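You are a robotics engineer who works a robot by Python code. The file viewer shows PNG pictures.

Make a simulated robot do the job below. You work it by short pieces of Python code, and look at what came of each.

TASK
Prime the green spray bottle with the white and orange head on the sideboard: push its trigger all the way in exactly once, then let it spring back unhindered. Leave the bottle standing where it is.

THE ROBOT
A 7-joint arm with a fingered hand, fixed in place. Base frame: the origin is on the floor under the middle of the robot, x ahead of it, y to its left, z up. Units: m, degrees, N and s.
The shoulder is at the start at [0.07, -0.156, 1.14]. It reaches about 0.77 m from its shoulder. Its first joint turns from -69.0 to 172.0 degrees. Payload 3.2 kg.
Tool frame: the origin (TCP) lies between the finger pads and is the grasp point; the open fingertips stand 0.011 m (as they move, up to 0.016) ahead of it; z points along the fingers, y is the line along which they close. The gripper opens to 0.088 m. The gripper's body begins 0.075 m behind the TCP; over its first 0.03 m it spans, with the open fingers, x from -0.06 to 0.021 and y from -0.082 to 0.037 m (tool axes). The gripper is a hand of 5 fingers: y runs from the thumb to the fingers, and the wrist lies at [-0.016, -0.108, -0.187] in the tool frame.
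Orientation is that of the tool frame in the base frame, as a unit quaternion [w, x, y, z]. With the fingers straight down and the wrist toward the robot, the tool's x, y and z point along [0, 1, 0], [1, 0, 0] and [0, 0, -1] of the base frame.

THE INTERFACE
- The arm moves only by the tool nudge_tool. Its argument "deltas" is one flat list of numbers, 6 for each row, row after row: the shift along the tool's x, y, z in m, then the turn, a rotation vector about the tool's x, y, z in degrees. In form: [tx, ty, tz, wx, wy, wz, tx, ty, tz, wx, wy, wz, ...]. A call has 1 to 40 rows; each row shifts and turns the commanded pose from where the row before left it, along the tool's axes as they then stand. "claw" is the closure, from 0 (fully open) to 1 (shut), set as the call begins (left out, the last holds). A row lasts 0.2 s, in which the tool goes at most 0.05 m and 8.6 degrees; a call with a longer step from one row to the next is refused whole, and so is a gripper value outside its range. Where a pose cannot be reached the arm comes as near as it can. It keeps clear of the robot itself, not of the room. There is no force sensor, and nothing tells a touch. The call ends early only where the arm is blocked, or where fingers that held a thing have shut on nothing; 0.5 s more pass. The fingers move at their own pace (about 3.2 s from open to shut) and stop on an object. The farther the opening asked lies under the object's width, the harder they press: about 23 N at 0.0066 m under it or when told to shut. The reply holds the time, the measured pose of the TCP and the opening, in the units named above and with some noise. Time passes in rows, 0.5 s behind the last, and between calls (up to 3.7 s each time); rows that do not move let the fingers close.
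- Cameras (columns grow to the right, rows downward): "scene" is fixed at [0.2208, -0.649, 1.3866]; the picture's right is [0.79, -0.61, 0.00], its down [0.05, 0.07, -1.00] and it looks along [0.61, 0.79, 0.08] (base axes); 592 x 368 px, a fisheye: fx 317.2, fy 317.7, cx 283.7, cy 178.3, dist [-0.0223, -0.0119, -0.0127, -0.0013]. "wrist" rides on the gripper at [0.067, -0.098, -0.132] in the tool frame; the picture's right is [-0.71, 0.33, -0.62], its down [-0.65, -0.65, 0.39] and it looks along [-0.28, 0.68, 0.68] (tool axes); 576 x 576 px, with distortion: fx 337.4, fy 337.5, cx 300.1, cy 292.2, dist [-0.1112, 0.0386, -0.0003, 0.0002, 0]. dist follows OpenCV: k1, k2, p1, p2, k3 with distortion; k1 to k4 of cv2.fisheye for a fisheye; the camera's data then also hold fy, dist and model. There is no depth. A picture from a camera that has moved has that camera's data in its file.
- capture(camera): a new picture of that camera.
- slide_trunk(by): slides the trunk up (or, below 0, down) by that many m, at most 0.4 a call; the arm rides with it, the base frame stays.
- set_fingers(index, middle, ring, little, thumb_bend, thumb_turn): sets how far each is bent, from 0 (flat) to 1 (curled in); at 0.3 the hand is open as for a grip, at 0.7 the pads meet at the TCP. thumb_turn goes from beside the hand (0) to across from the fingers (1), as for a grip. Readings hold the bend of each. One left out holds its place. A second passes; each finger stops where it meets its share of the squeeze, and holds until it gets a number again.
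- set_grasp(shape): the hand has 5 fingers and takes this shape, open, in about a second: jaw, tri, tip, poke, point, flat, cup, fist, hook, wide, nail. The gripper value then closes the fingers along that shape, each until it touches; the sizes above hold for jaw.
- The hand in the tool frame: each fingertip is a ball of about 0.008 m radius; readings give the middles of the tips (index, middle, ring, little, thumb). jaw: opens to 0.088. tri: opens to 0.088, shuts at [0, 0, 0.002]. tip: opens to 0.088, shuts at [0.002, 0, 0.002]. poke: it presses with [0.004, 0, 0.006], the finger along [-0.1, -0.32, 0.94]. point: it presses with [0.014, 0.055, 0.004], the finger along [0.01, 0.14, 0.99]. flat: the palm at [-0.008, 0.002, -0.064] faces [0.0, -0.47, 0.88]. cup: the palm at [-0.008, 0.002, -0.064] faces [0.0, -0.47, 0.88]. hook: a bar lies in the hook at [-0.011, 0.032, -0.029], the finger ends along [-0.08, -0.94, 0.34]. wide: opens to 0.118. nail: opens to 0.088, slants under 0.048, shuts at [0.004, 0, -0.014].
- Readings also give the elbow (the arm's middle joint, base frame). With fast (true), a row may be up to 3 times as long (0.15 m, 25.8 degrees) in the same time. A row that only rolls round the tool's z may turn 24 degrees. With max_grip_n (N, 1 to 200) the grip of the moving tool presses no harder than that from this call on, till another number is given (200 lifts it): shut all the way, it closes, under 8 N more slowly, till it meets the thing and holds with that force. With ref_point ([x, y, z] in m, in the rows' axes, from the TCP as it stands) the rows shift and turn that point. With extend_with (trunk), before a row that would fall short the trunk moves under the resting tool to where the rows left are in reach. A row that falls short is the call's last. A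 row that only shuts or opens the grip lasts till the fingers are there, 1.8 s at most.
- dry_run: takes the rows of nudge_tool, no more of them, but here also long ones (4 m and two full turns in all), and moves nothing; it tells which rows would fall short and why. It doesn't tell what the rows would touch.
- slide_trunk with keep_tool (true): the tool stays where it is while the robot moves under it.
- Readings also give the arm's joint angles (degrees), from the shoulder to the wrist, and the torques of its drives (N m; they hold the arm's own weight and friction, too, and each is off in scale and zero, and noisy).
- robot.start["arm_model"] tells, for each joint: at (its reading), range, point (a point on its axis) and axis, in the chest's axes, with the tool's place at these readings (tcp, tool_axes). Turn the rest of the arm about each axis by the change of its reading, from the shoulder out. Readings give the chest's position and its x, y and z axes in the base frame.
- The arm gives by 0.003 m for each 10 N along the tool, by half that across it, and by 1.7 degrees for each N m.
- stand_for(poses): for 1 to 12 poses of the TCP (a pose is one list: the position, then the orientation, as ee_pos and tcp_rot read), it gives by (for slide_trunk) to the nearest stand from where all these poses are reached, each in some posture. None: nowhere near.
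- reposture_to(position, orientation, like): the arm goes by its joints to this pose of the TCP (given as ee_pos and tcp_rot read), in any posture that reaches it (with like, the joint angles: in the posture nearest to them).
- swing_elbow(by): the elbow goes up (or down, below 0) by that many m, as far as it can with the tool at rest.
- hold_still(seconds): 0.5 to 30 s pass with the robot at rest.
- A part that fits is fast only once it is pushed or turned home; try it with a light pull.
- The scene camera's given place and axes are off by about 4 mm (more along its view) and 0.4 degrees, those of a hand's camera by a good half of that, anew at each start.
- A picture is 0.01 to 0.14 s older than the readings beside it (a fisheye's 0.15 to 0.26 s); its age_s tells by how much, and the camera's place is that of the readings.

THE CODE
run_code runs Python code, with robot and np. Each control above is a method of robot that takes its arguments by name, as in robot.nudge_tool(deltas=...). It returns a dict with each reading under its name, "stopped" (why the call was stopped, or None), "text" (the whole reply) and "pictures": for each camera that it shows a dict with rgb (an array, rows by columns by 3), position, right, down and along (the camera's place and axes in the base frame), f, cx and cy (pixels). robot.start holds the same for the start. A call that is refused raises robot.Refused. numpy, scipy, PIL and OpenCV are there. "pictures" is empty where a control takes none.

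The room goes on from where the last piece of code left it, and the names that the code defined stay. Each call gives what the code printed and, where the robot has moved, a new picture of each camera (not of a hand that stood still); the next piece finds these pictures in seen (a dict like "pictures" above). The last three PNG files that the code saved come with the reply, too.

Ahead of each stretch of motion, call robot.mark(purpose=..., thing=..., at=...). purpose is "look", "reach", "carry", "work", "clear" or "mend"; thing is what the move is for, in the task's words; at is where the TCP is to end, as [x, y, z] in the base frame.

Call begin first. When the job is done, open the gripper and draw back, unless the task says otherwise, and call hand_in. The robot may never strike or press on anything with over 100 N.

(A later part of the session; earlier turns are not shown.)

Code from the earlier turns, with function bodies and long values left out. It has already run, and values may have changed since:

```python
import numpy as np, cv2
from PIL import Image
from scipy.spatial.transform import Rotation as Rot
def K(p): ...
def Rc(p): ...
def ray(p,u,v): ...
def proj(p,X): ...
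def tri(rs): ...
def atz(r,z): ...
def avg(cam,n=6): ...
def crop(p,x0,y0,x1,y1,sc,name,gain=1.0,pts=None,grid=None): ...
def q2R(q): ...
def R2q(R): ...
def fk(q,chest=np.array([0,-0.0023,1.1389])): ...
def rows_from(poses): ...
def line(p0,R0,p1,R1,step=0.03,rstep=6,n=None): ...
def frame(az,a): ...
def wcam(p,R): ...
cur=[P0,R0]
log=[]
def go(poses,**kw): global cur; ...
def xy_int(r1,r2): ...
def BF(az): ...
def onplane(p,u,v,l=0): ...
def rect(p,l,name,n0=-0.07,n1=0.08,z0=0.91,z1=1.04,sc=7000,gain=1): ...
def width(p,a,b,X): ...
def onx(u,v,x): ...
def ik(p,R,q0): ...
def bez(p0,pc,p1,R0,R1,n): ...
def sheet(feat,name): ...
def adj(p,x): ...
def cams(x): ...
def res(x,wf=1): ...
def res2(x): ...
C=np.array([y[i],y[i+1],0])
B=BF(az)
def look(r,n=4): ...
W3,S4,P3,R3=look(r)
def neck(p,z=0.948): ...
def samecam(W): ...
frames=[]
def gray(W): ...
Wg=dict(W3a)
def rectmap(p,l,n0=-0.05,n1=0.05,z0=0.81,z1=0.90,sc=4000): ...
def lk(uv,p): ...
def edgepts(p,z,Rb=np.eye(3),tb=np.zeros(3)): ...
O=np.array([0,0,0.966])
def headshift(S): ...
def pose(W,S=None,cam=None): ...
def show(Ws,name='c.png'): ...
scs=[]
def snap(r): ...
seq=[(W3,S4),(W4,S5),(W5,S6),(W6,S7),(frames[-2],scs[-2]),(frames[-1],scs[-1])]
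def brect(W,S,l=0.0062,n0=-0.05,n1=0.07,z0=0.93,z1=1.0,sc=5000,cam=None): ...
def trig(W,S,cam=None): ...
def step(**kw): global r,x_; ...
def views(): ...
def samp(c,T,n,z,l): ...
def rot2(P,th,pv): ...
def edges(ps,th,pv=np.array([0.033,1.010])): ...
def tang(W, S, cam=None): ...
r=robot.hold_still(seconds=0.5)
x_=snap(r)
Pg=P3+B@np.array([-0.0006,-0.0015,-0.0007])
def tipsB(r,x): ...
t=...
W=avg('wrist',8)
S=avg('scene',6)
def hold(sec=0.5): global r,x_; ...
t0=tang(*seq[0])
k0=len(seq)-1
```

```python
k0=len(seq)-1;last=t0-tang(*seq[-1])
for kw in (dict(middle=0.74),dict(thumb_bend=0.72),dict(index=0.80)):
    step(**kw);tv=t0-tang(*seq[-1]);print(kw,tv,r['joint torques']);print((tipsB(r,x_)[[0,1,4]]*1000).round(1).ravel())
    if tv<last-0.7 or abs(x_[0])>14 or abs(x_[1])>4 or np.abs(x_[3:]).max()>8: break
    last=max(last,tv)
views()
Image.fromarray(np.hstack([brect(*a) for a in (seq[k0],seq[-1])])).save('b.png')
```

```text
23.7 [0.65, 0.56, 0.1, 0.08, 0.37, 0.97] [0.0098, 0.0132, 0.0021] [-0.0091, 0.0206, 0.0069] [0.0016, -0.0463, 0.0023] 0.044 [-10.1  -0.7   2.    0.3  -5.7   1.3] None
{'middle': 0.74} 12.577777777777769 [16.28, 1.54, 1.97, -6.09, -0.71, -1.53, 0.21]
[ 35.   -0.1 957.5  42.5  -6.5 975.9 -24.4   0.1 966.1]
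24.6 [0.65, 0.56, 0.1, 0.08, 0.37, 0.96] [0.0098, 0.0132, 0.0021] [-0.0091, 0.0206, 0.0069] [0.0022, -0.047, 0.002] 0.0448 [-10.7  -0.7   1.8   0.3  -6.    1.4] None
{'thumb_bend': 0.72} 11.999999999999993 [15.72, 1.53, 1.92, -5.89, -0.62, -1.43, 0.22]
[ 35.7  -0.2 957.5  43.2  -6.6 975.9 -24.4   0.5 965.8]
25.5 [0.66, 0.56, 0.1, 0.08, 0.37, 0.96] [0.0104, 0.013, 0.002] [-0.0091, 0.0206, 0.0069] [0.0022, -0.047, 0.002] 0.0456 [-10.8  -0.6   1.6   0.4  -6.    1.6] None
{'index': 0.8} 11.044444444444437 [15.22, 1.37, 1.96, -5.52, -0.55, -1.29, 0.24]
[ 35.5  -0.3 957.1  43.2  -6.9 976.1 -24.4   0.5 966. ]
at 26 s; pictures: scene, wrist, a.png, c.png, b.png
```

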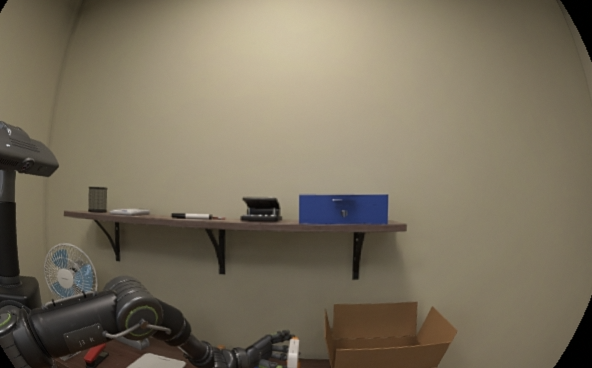

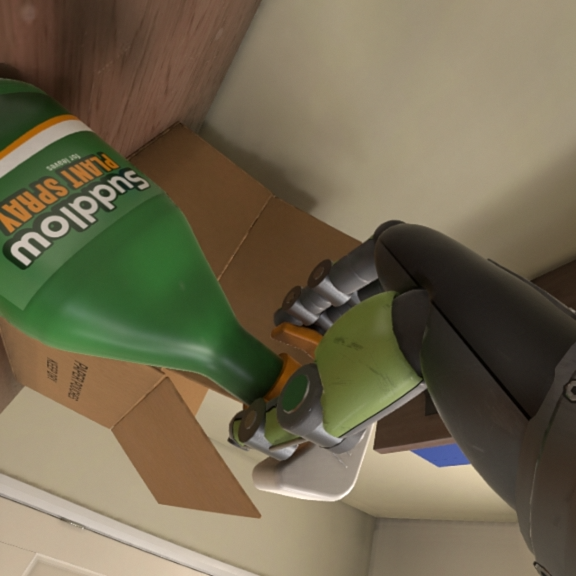

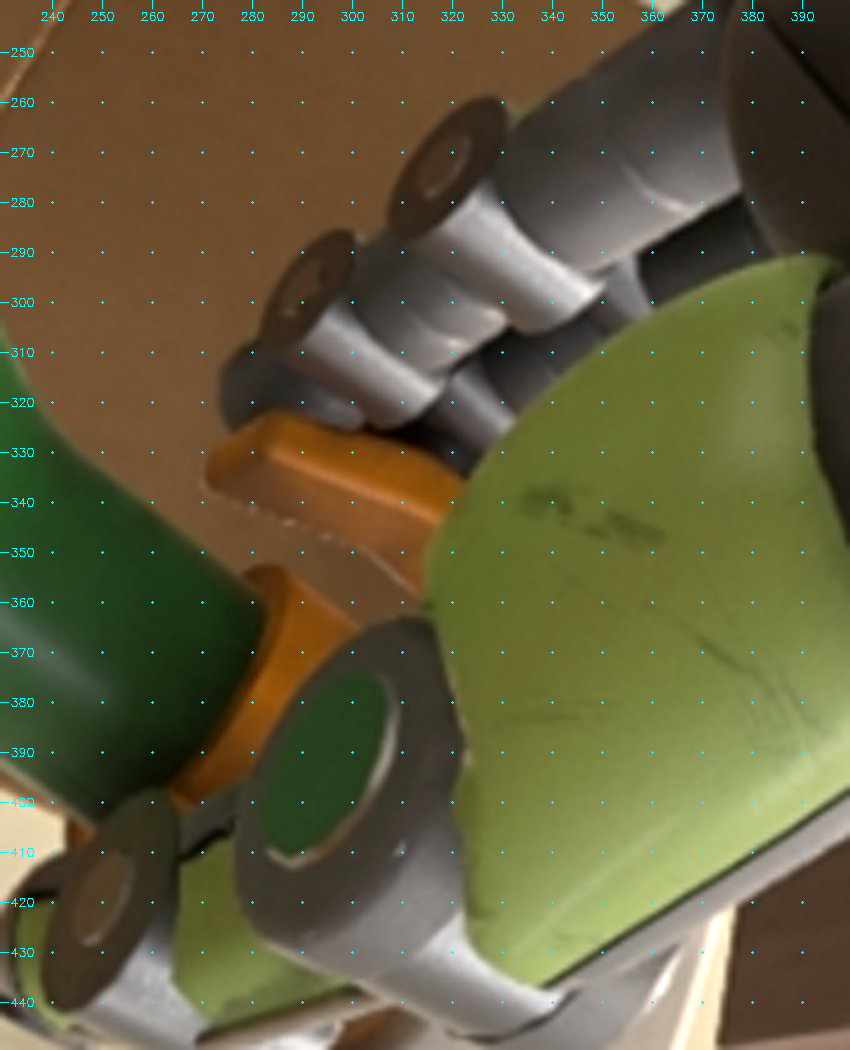

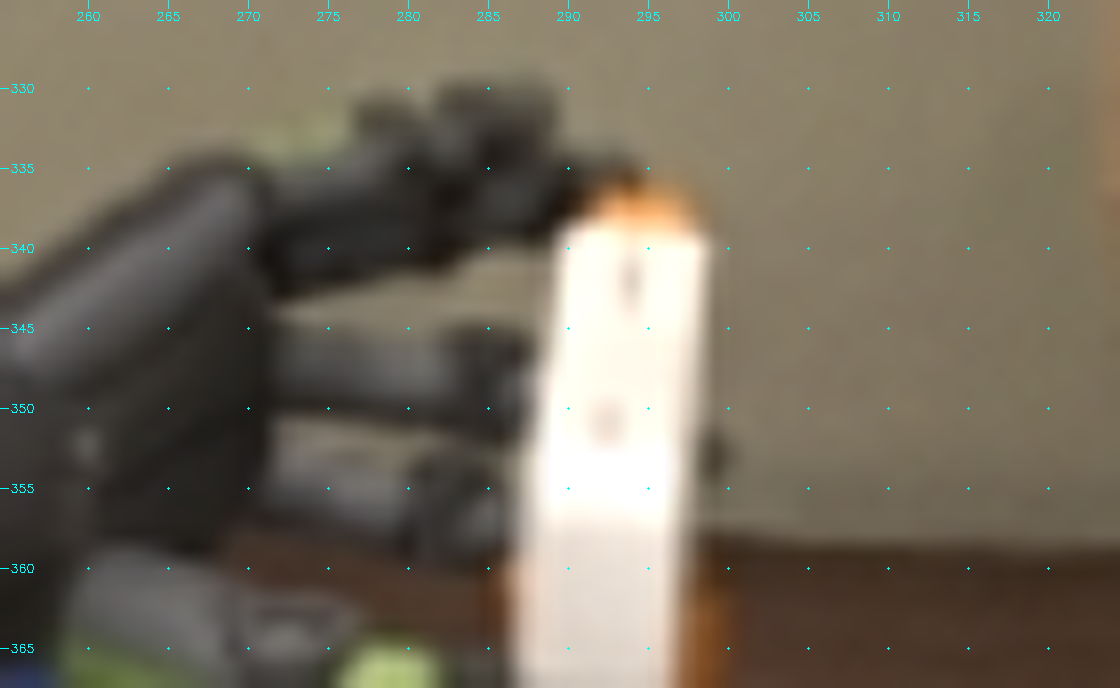

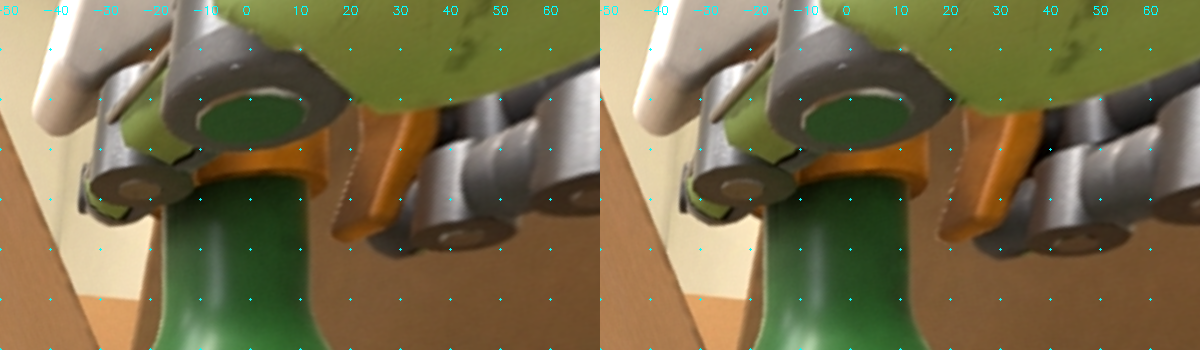

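```python
def rep():
    tv=t0-tang(*seq[-1]);print('  travel',round(tv,1),'j1',r['joint torques'][0],(tipsB(r,x_)[[0,1,4]]*1000).round(1).ravel());return tv
k0=len(seq)-1
step(middle=0.47);last=rep()
if last>7.5:
    for k in range(3):
        step(thumb_bend=0.72);tv=rep()
        if tv<last+0.3 or abs(x_[1])>4.5 or np.abs(x_[3:]).max()>8 or tipsB(r,x_)[0,2]<0.954: break
        last=tv
views()
Image.fromarray(np.hstack([brect(*a) for a in (seq[k0],seq[-1])])).save('b.png')
```

```text
26.5 [0.64, 0.46, 0.1, 0.08, 0.38, 0.97] [0.0117, 0.0169, 0.002] [-0.0097, 0.0325, 0.0057] [0.0017, -0.0443, 0.0031] 0.0464 [-8.7 -0.2  2.   0.2 -5.1  2. ] None
  travel 9.9 j1 16.11 [ 37.4  -0.9 956.1  52.8  -6.7 977.2 -23.9  -0.9 965.8]
27.3 [0.64, 0.47, 0.1, 0.08, 0.38, 0.97] [0.0117, 0.0169, 0.002] [-0.009, 0.031, 0.0055] [0.0017, -0.0443, 0.0031] 0.0462 [-8.3 -0.4  2.   0.4 -5.   2.2] None
  travel 10.1 j1 16.49 [ 37.   -0.8 956.2  50.9  -6.4 976.6 -24.2  -0.7 965.8]
at 27 s; pictures: scene, wrist, a.png, c.png, b.png
```

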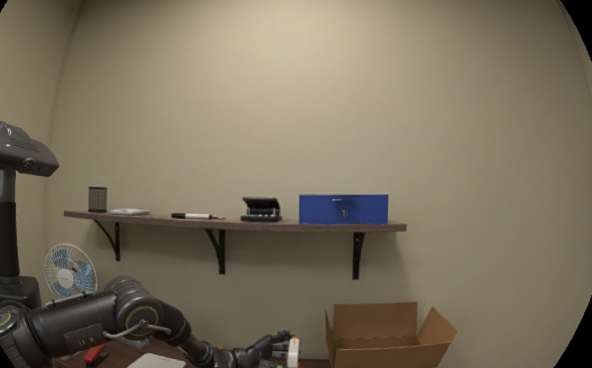

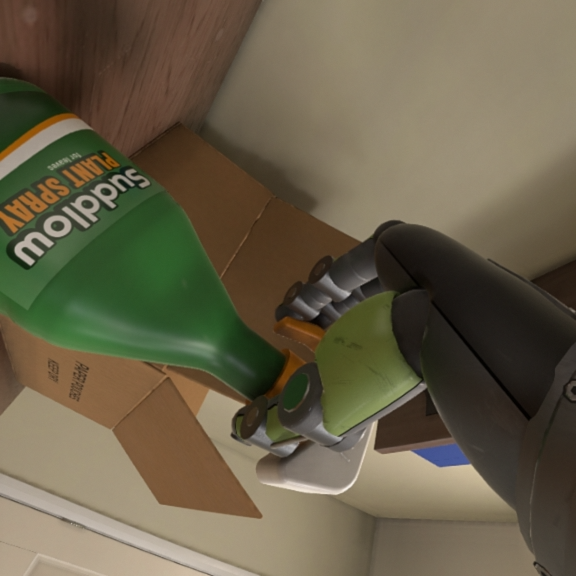

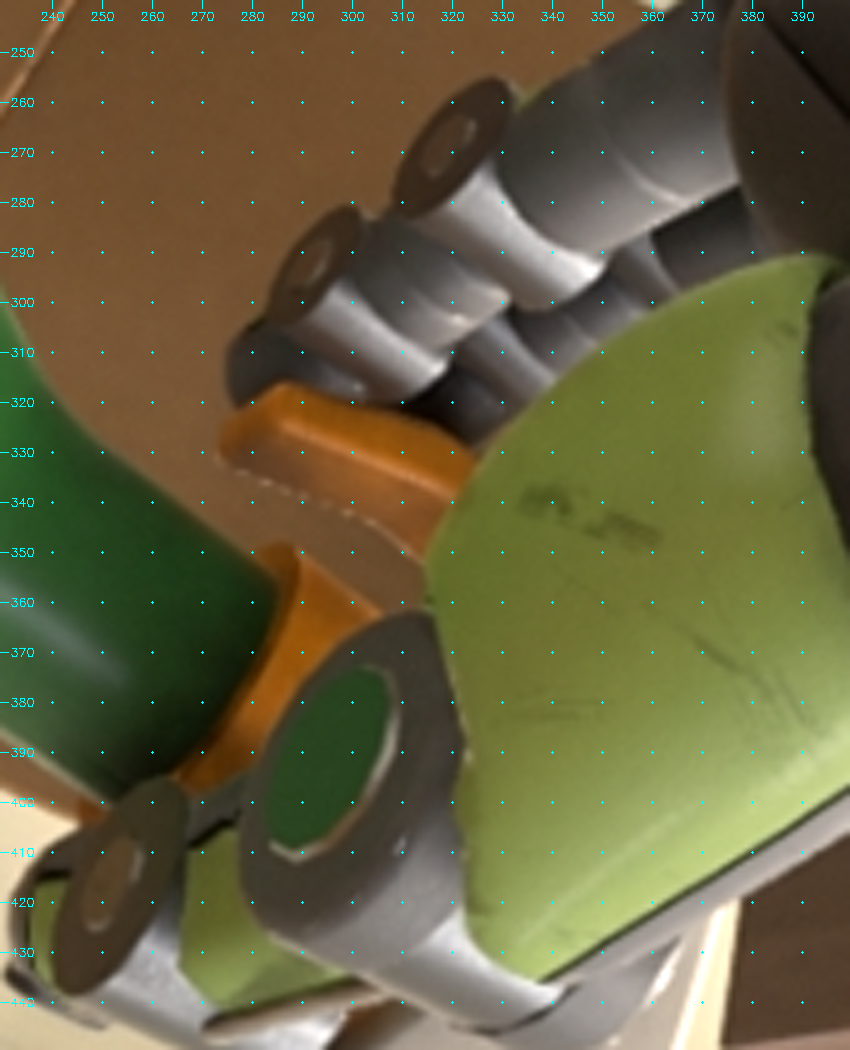

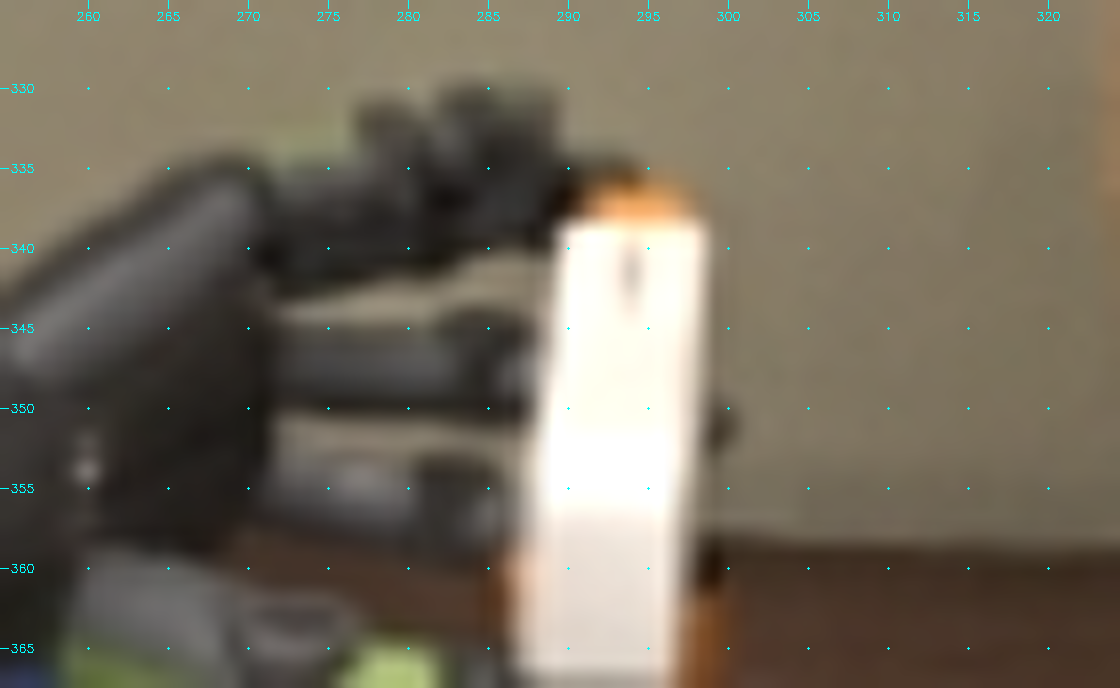

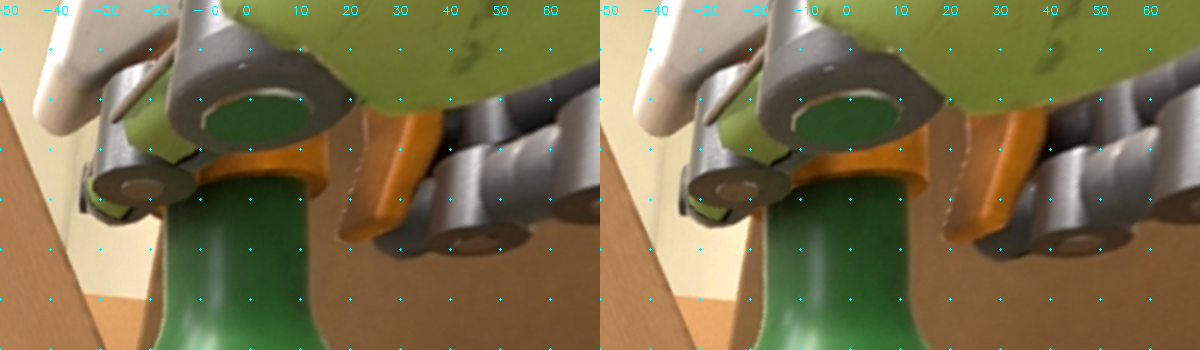

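```python
k0=len(seq)-1
step(middle=0.78);last=rep()
hold();last=rep()
views()
Image.fromarray(np.hstack([brect(*a) for a in (seq[k0],seq[-1])])).save('b.png')
```

```text
28.3 [0.68, 0.58, 0.1, 0.08, 0.37, 0.96] [0.01, 0.0129, 0.001] [-0.0099, 0.0201, 0.004] [0.002, -0.0465, 0.003] 0.0446 [-10.7   0.2   1.9   0.4  -6.1   4.3] None
  travel 11.4 j1 16.11 [ 35.2  -1.8 957.2  42.4  -6.8 976.8 -24.1  -0.3 965.9]
28.8 [0.68, 0.58, 0.1, 0.08, 0.37, 0.96] [0.01, 0.0129, 0.001] [-0.0088, 0.0198, 0.0038] [0.0035, -0.0465, 0.0036] 0.0449 [-10.7   0.2   1.6   0.5  -6.2   4.8] None
  travel 11.6 j1 15.31 [ 35.3  -2.2 957.4  42.1  -6.8 975.8 -24.1  -0.5 964.6]
at 29 s; pictures: scene, wrist, a.png, c.png, b.png
```

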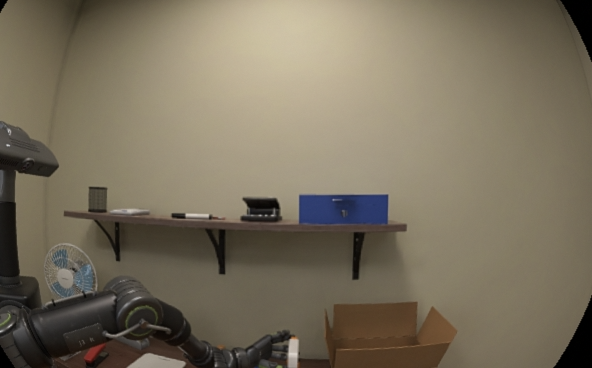

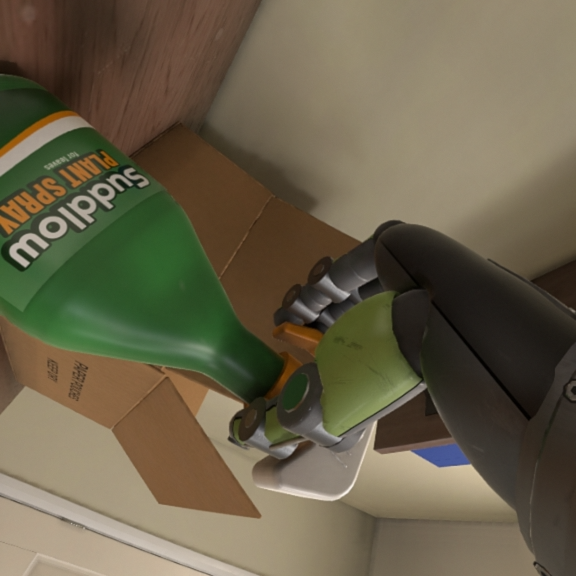

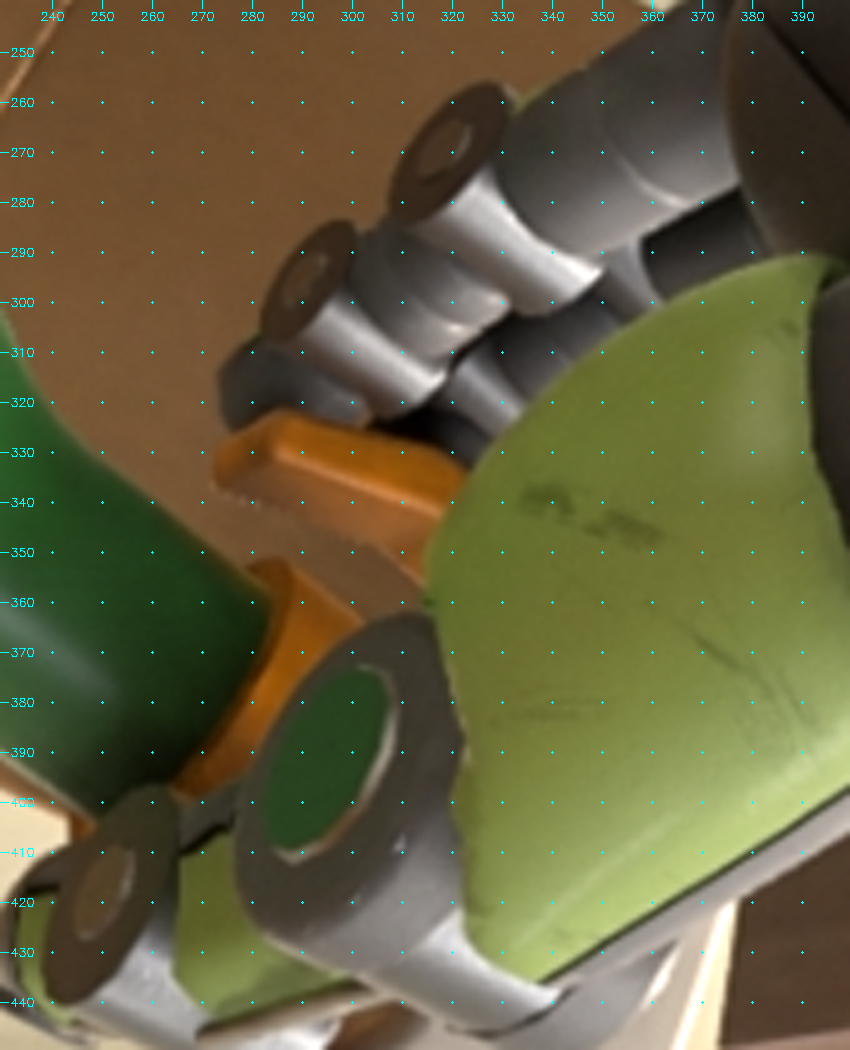

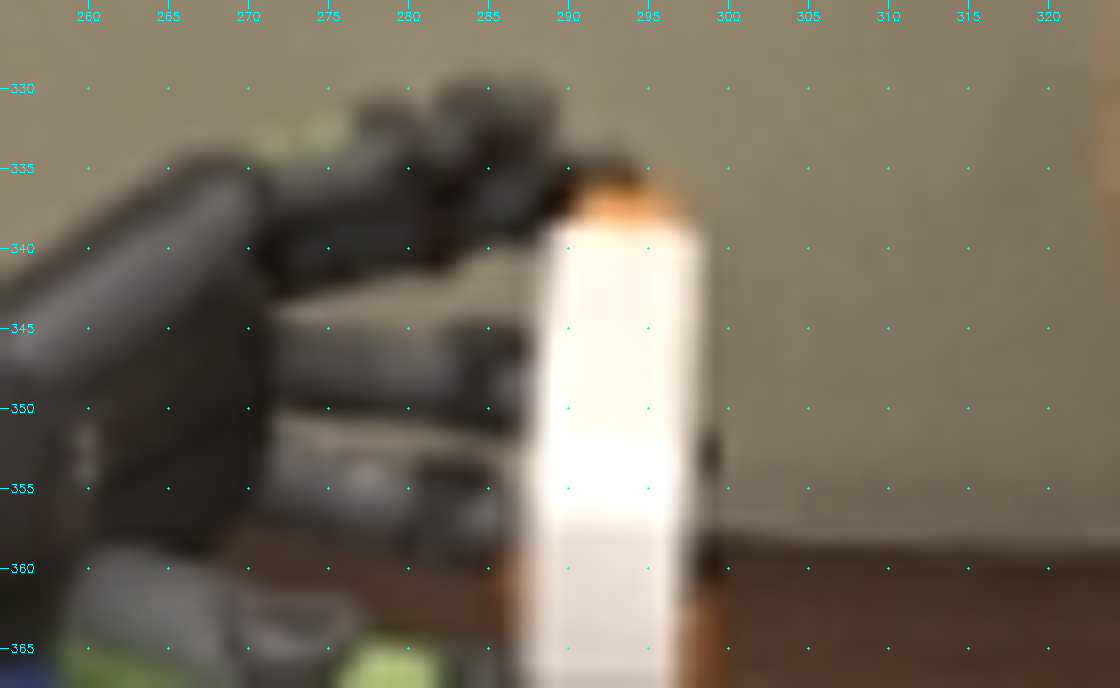

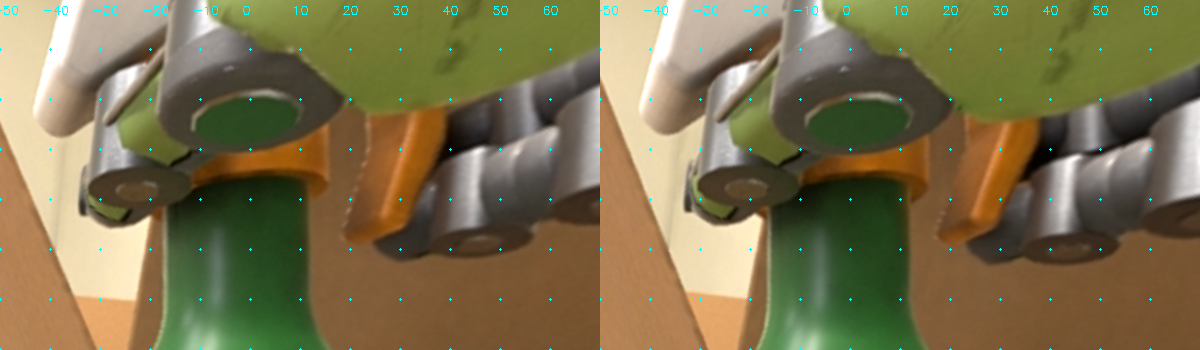

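```python
cur0=[cur[0].copy(),cur[1].copy()]
def camnow():
    D=cur[1]@cur0[1].T;c=dict(Wg);c['position']=cur[0]+D@(Wg['position']-cur0[0]);M=D@Rc(Wg);c['right'],c['down'],c['along']=M.T;return c
def snap(r):
    W=avg('wrist',3);S=avg('scene',2);frames.append(W);scs.append(S);log.append(r)
    x=pose(W,S,camnow())[0]
    print(r['time_s'],r['bend'],r['fingertips'][0],r['fingertips'][1],r['fingertips'][4],r['opening'],x.round(1),r['stopped'])
    seq.append((W,S,camnow()));return x
def step(**kw):
    global r,x_
    r=robot.set_fingers(**kw);x_=snap(r)
def hold(sec=0.5):
    global r,x_
    r=robot.hold_still(seconds=sec);x_=snap(r)
def tipsW(r):
    D=cur[1]@cur0[1].T
    return cur[0]+(Pg+np.array(r['fingertips'])@R3.T-cur0[0])@D.T
def tipsB(r,x):
    X=(tipsW(r)-C)@B
    return (X-O-x[:3]*0.001)@Rot.from_rotvec(np.radians(x[3:6])).as_matrix()+O
def br(a): return brect(a[0],a[1],cam=a[2] if len(a)>2 else None)
def views(k=-2):
    crop(frames[-1],220,240,390,460,5,'a.png',1.3,grid=10)
    Image.fromarray(np.hstack([br(seq[k]),br(seq[-1])])).save('b.png')
    crop(scs[-1],255,325,325,368,16,'c.png',1.4,grid=5)
def rep():
    tv=t0-tang(*seq[-1]);print('  travel',round(tv,1),r['joint torques'],(tipsB(r,x_)[[0,1,4]]*1000).round(1).ravel());return tv
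Dm=B@Rot.from_rotvec(-np.radians(x_[3:6])).as_matrix()@B.T
Ow=C+B@O;On=Ow+B@(x_[:3]*0.001)
pA=Ow+B@[0.002,0,-0.0005]+Dm@(cur[0]-On);RA=Dm@cur[1]
poses=line(cur[0],cur[1],pA,RA,n=5)
d=robot.dry_run(deltas=rows_from(poses));print(d['text'],B.T@(pA-cur[0]))
if 'every row is in reach' in d['text']:
    robot.mark(purpose='work',thing='green spray bottle',at=[float(v) for v in pA])
    r=go(poses);x_=snap(r);rep();views()
```

```text
every row is in reach
fingertips at the last pose, as now bent (base frame): [[0.736, -0.045, 0.958], [0.745, -0.044, 0.976], [0.775, 0.003, 0.999], [0.756, 0.004, 1.022], [0.692, -0.085, 0.966]] [ 0.0132 -0.002  -0.0045]
time_s: 30.2
ee_pos: [0.7267, -0.0521, 0.9692]
tcp_rot: [0.611, 0.304, 0.668, -0.296]
opening: 0.0442
shape: fingers
bend: [0.69, 0.59, 0.1, 0.08, 0.37, 0.96]
fingertips: [[0.01, 0.0129, 0.001], [-0.0088, 0.0198, 0.0038], [-0.0325, 0.073, -0.014], [-0.0525, 0.058, -0.0289], [0.0035, -0.0465, 0.0036]]
joint angles: [105.9, -11.2, 20.6, 59.5, -142.4, -54.4, 50.7]
joint torques: [12.62, 1.38, 1.59, -4.39, 0.03, -0.65, 0.25]
elbow: [0.3136, -0.0991, 1.1791]
joints allow a turn about the tool's z of: [40.0, -50.0]
trunk travel left (down, up): [-0.766, 0.074]
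chest position: [0.0002, -0.0003, 1.1401]
chest axes: [[1.0, 0.0, -0.0011], [0.0, 1.0, 0.0001], [0.0011, -0.0001, 1.0]]
err [0.0014 0.0009 0.0014] [-0.0133  0.2177 -0.1881]
30.2 [0.69, 0.59, 0.1, 0.08, 0.37, 0.96] [0.01, 0.0129, 0.001] [-0.0088, 0.0198, 0.0038] [0.0035, -0.0465, 0.0036] 0.0442 [ 2.5  0.2 -0.3 -0.7 -0.8 -0.3] None
  travel 11.7 [12.62, 1.38, 1.59, -4.39, 0.03, -0.65, 0.25] [ 34.7  -2.1 956.7  41.8  -7.  975.  -24.6  -0.8 964.8]
at 30 s; pictures: scene, wrist, a.png, b.png, c.png
```

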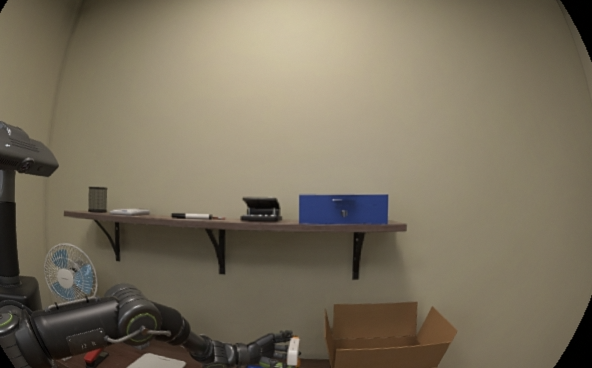

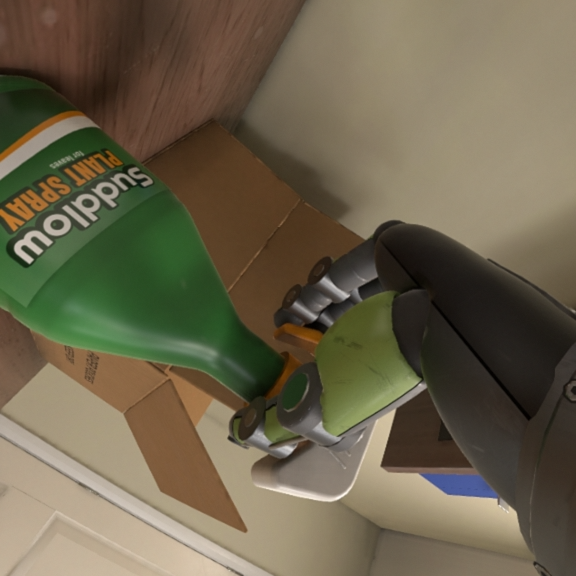

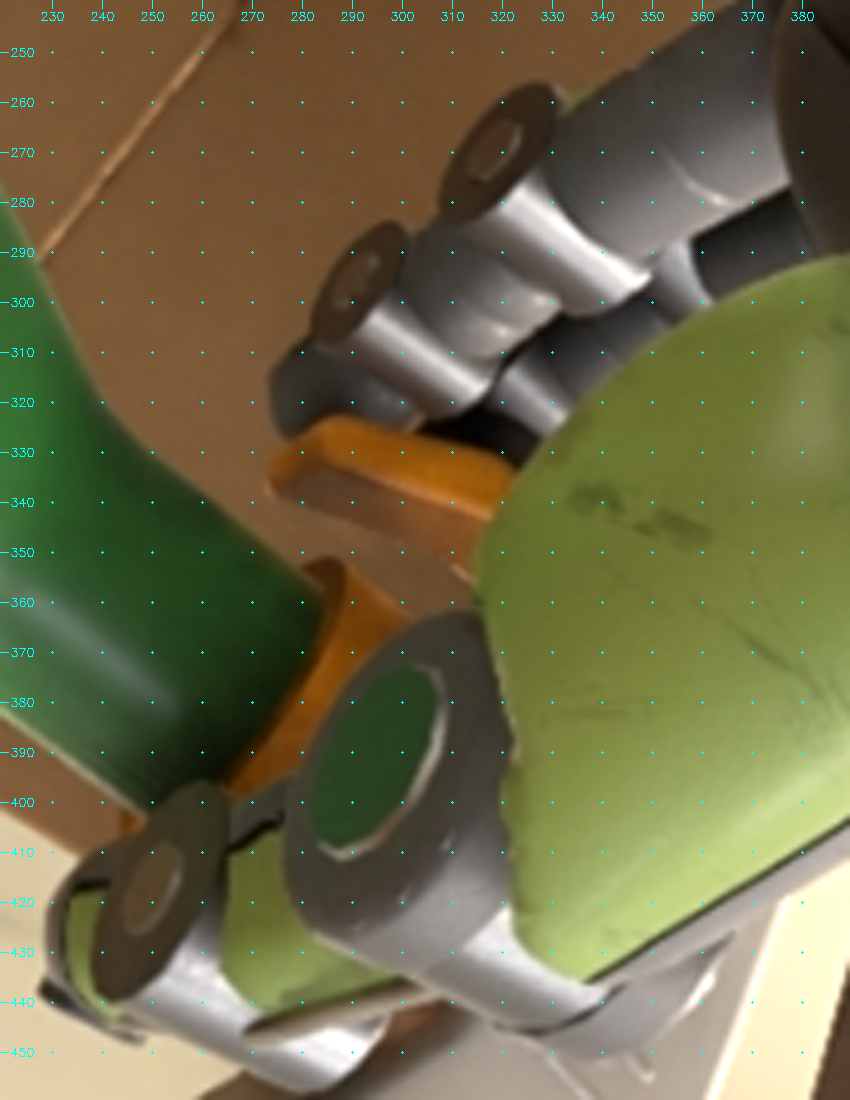

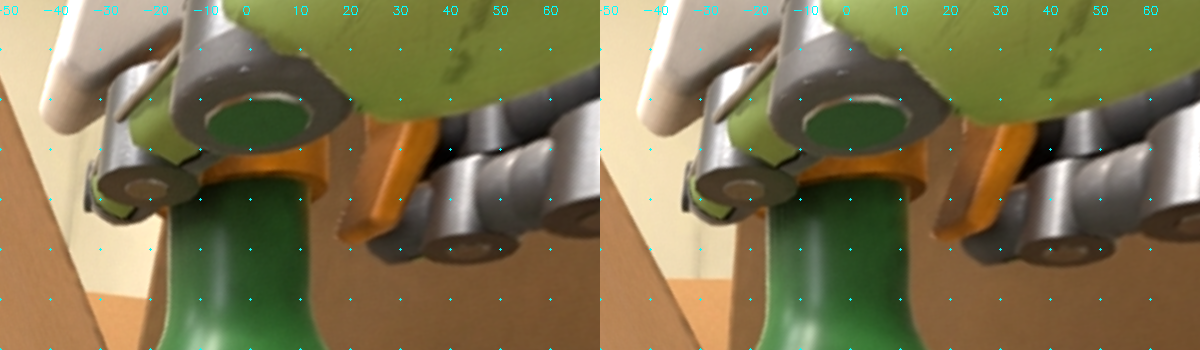

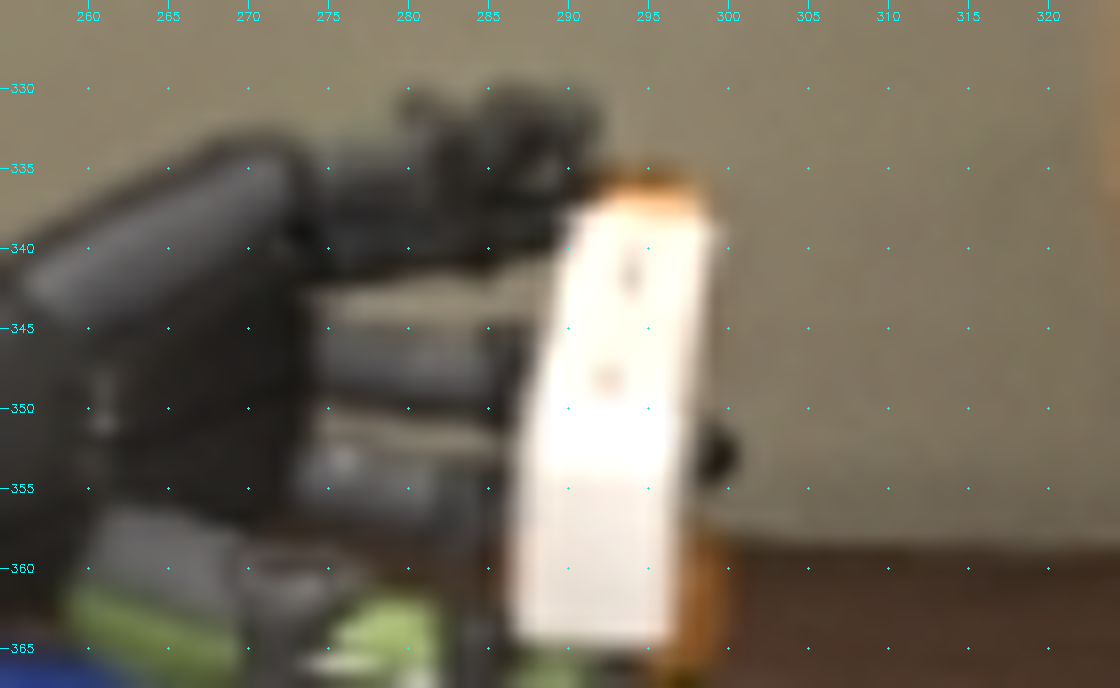

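```python
robot.mark(purpose='work',thing='trigger of the green spray bottle',at=[float(v) for v in cur[0]])
step(index=0.86);rep();views()
```

```text
31.0 [0.71, 0.61, 0.1, 0.08, 0.36, 0.96] [0.0096, 0.0107, 0.0009] [-0.0097, 0.0178, 0.0028] [0.0021, -0.0467, 0.003] 0.0426 [ 1.3  0.9  0.6 -0.9 -1.3 -0. ] None
  travel 12.7 [13.75, 1.76, 1.59, -4.68, -0.26, -0.8, 0.29] [ 33.6  -2.6 955.9  41.2  -6.7 974.7 -23.5  -0.9 965.4]
at 31 s; pictures: scene, wrist, a.png, b.png, c.png
```

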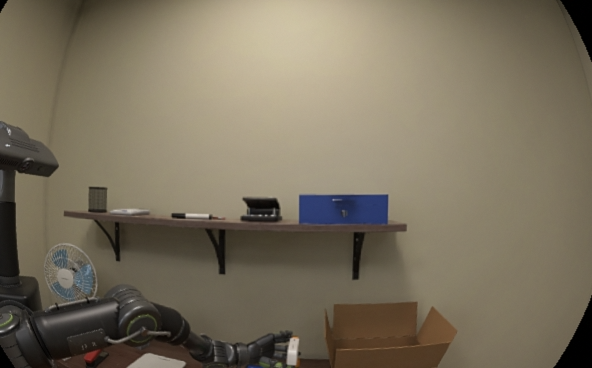

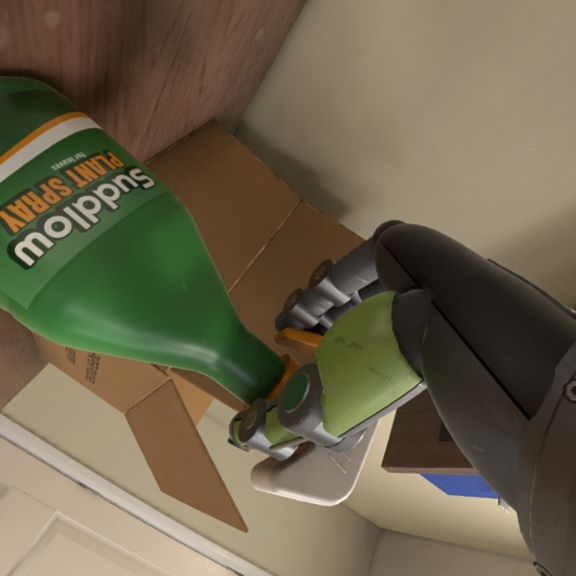

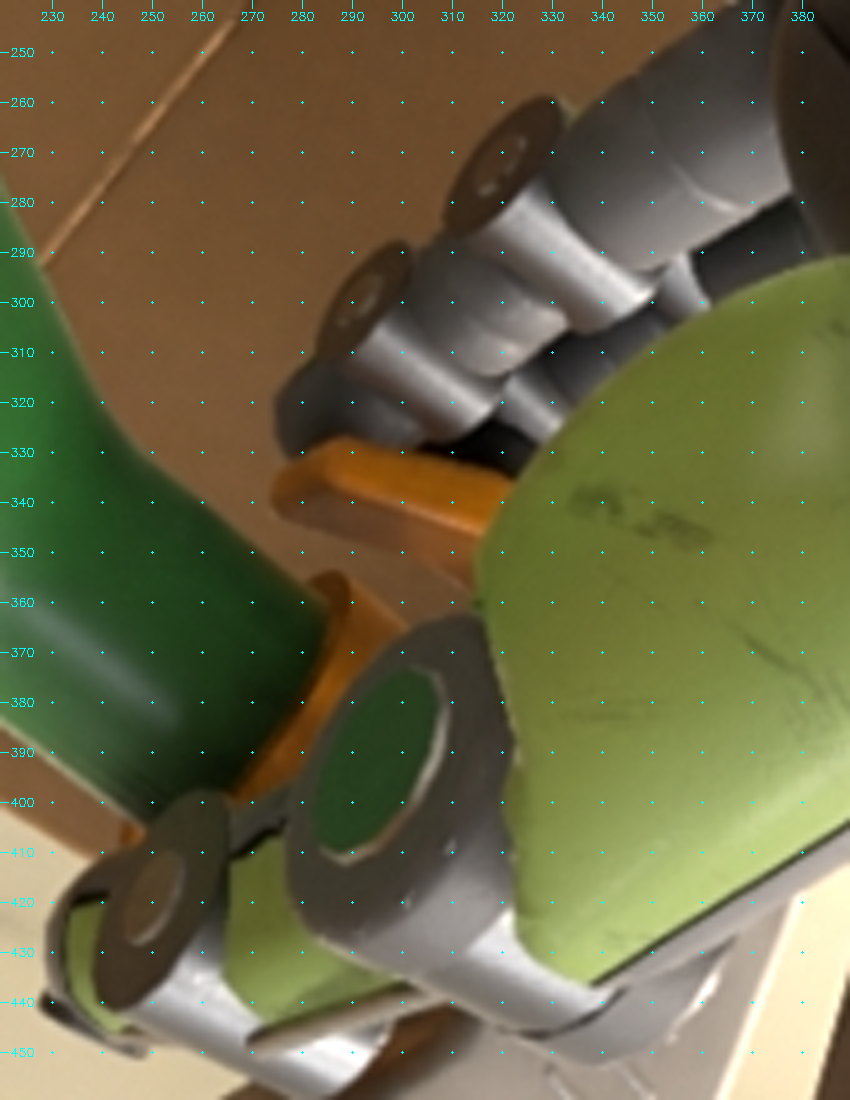

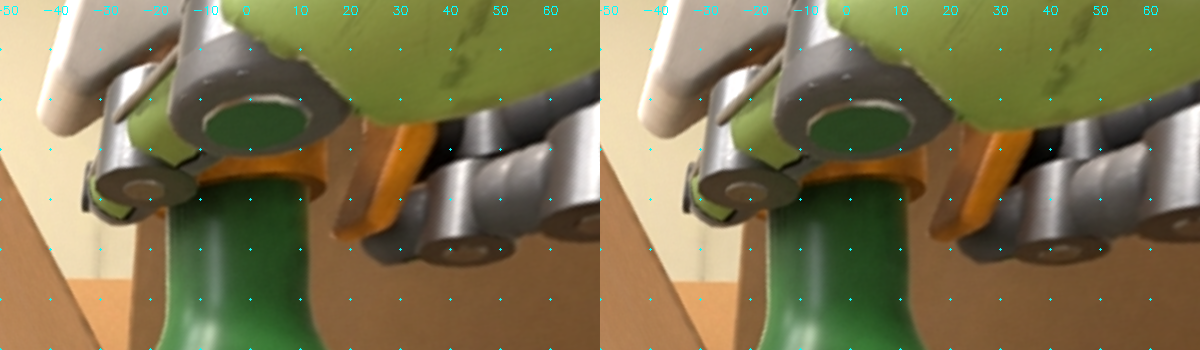

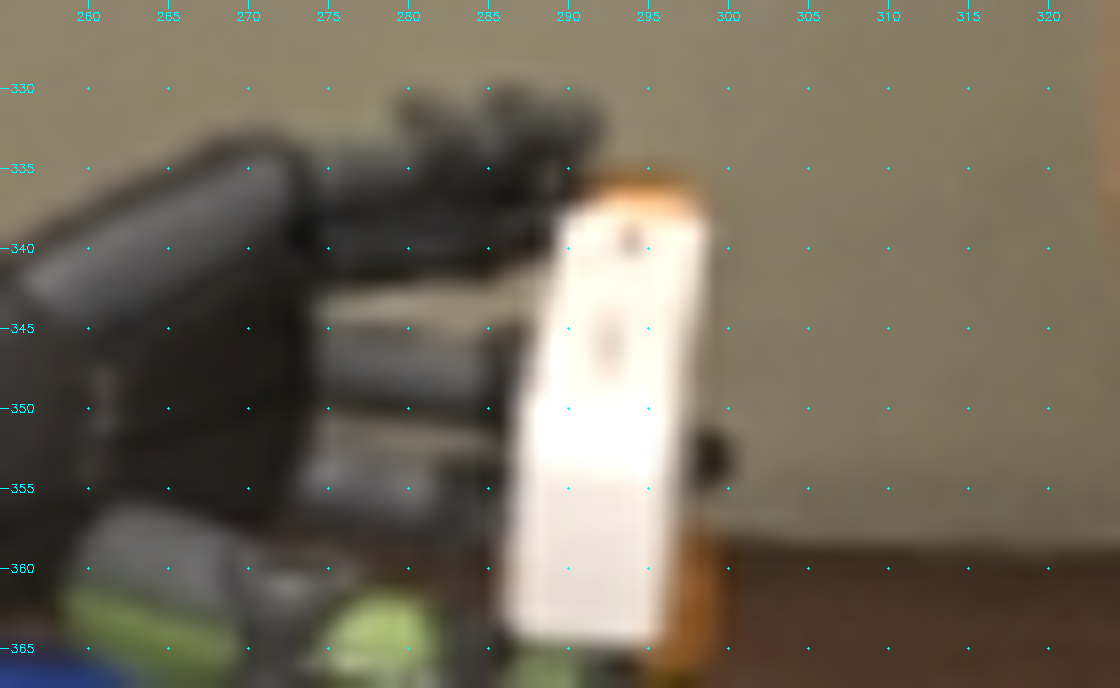

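```python
step(middle=0.86);rep();views()
```

```text
31.9 [0.71, 0.61, 0.1, 0.08, 0.36, 0.97] [0.0084, 0.0104, -0.0001] [-0.0104, 0.0171, 0.0036] [0.0021, -0.0467, 0.003] 0.0426 [ 1.1  0.9  0.9 -0.8 -1.4 -0. ] None
  travel 12.8 [14.29, 1.66, 1.68, -4.93, -0.36, -0.9, 0.27] [ 33.6  -1.7 956.9  40.6  -7.5 975.  -23.3  -0.8 965.3]
at 32 s; pictures: scene, wrist, a.png, b.png, c.png
```

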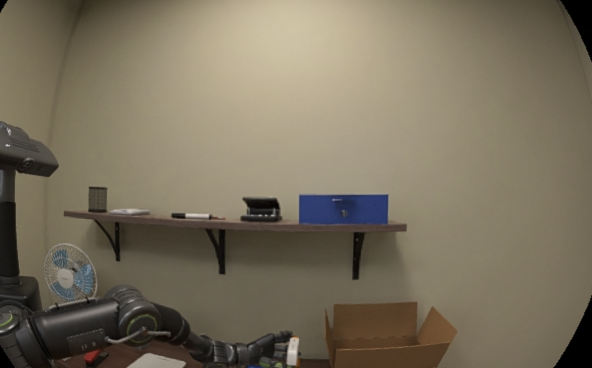

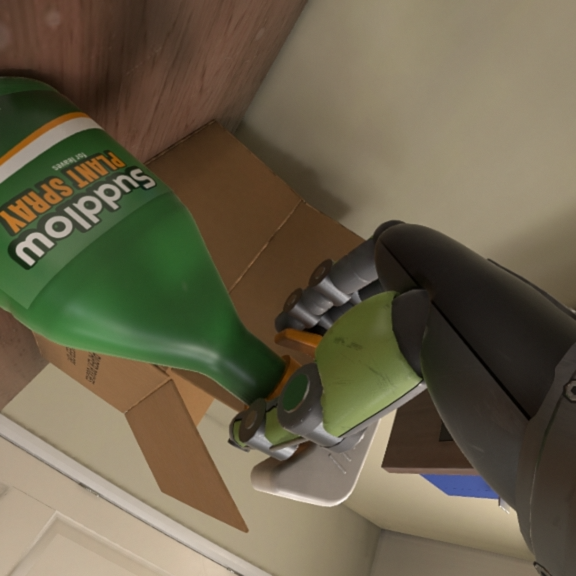

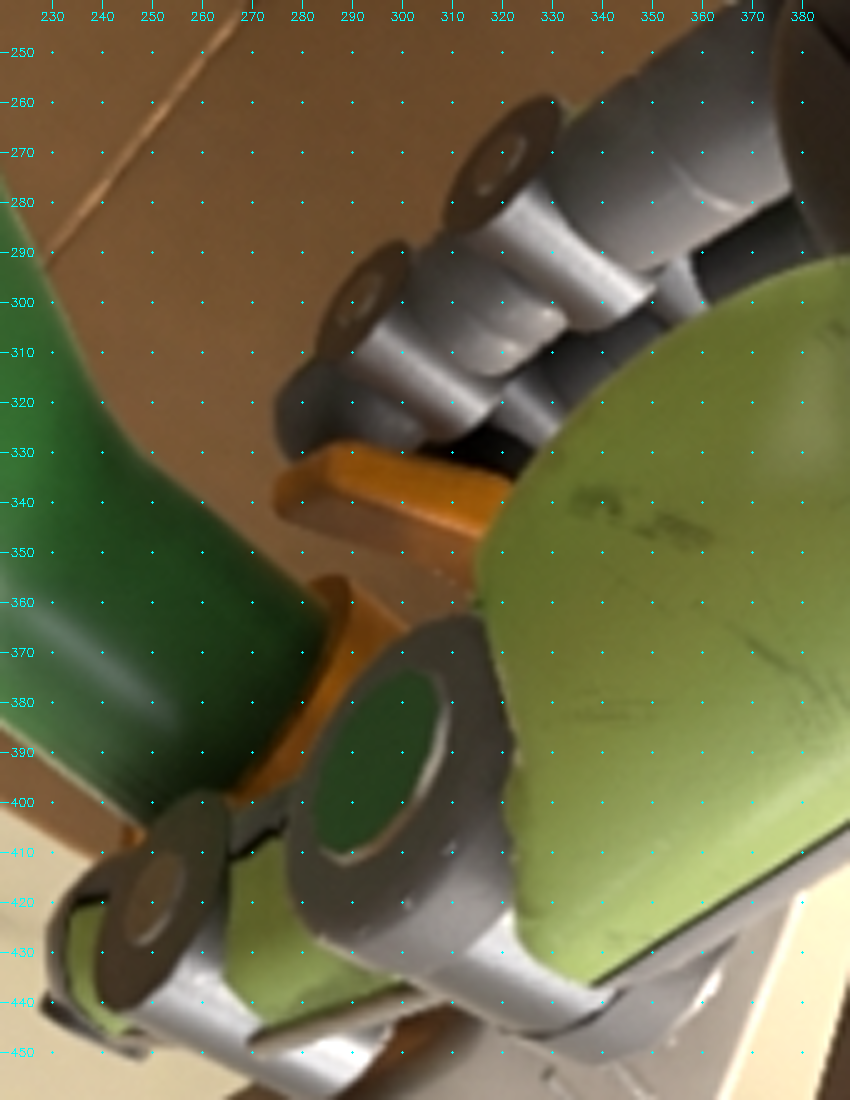

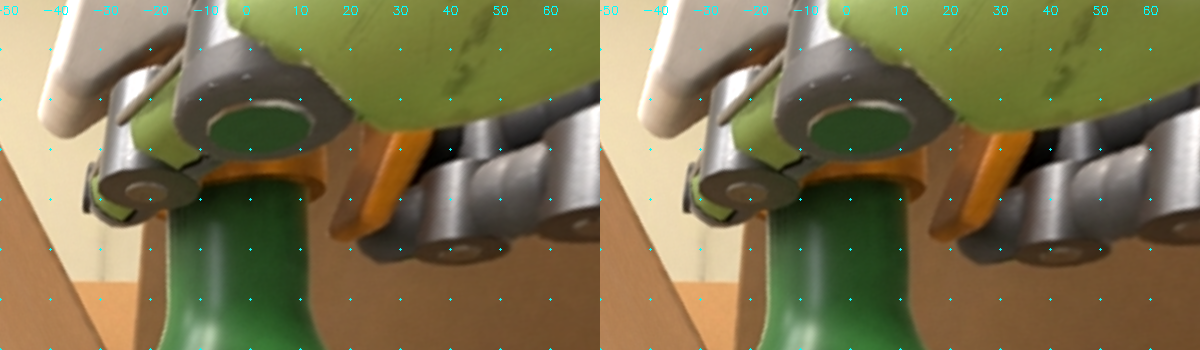

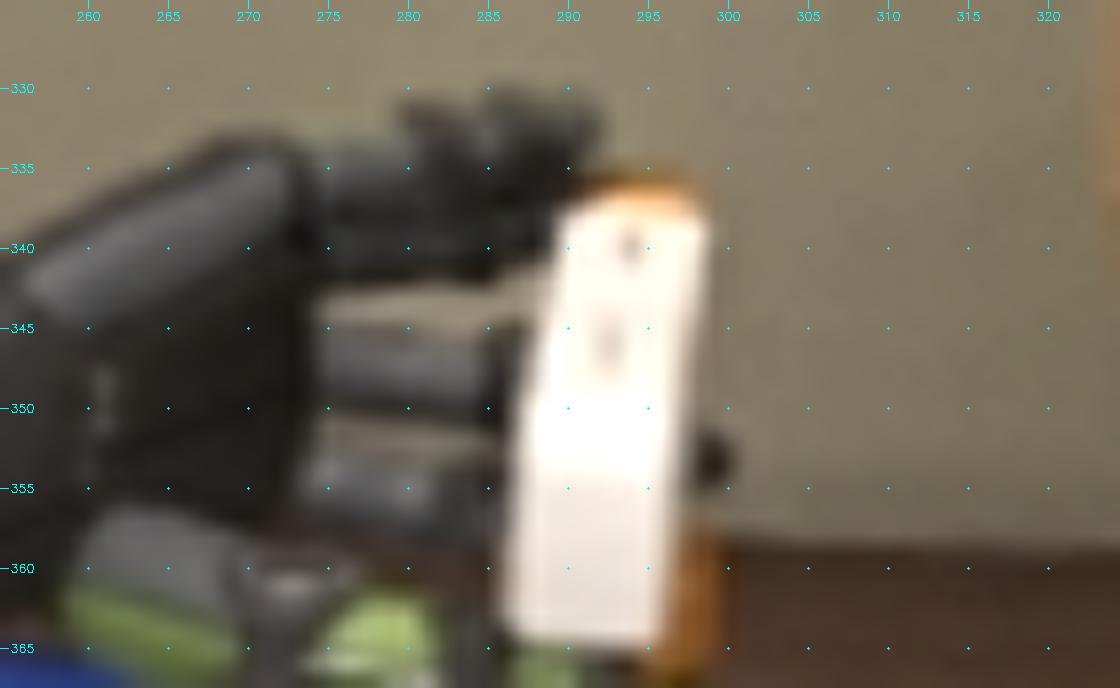

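```python
def A3(a): return (a[0],a[1],a[2] if len(a)>2 else None)
idx=[0,3,9,15,16,20,22,23,len(seq)-1]
print(len(seq))
ims=[brect(*A3(seq[k])[:2],cam=A3(seq[k])[2],l=0.0058,n0=0.01,n1=0.05,z0=0.945,z1=0.985,sc=10000) for k in idx]
ims=[im[:400,:400] for im in ims]
Image.fromarray(np.vstack([np.hstack(ims[k:k+3]) for k in (0,3,6)])).save('a.png')
ims=[brect(*A3(seq[k])[:2],cam=A3(seq[k])[2],l=-0.0058,n0=0.01,n1=0.05,z0=0.945,z1=0.985,sc=10000)[:400,:400] for k in idx]
Image.fromarray(np.vstack([np.hstack(ims[k:k+3]) for k in (0,3,6)])).save('b.png')
```

```text
26
at 32 s; pictures: a.png, b.png
```

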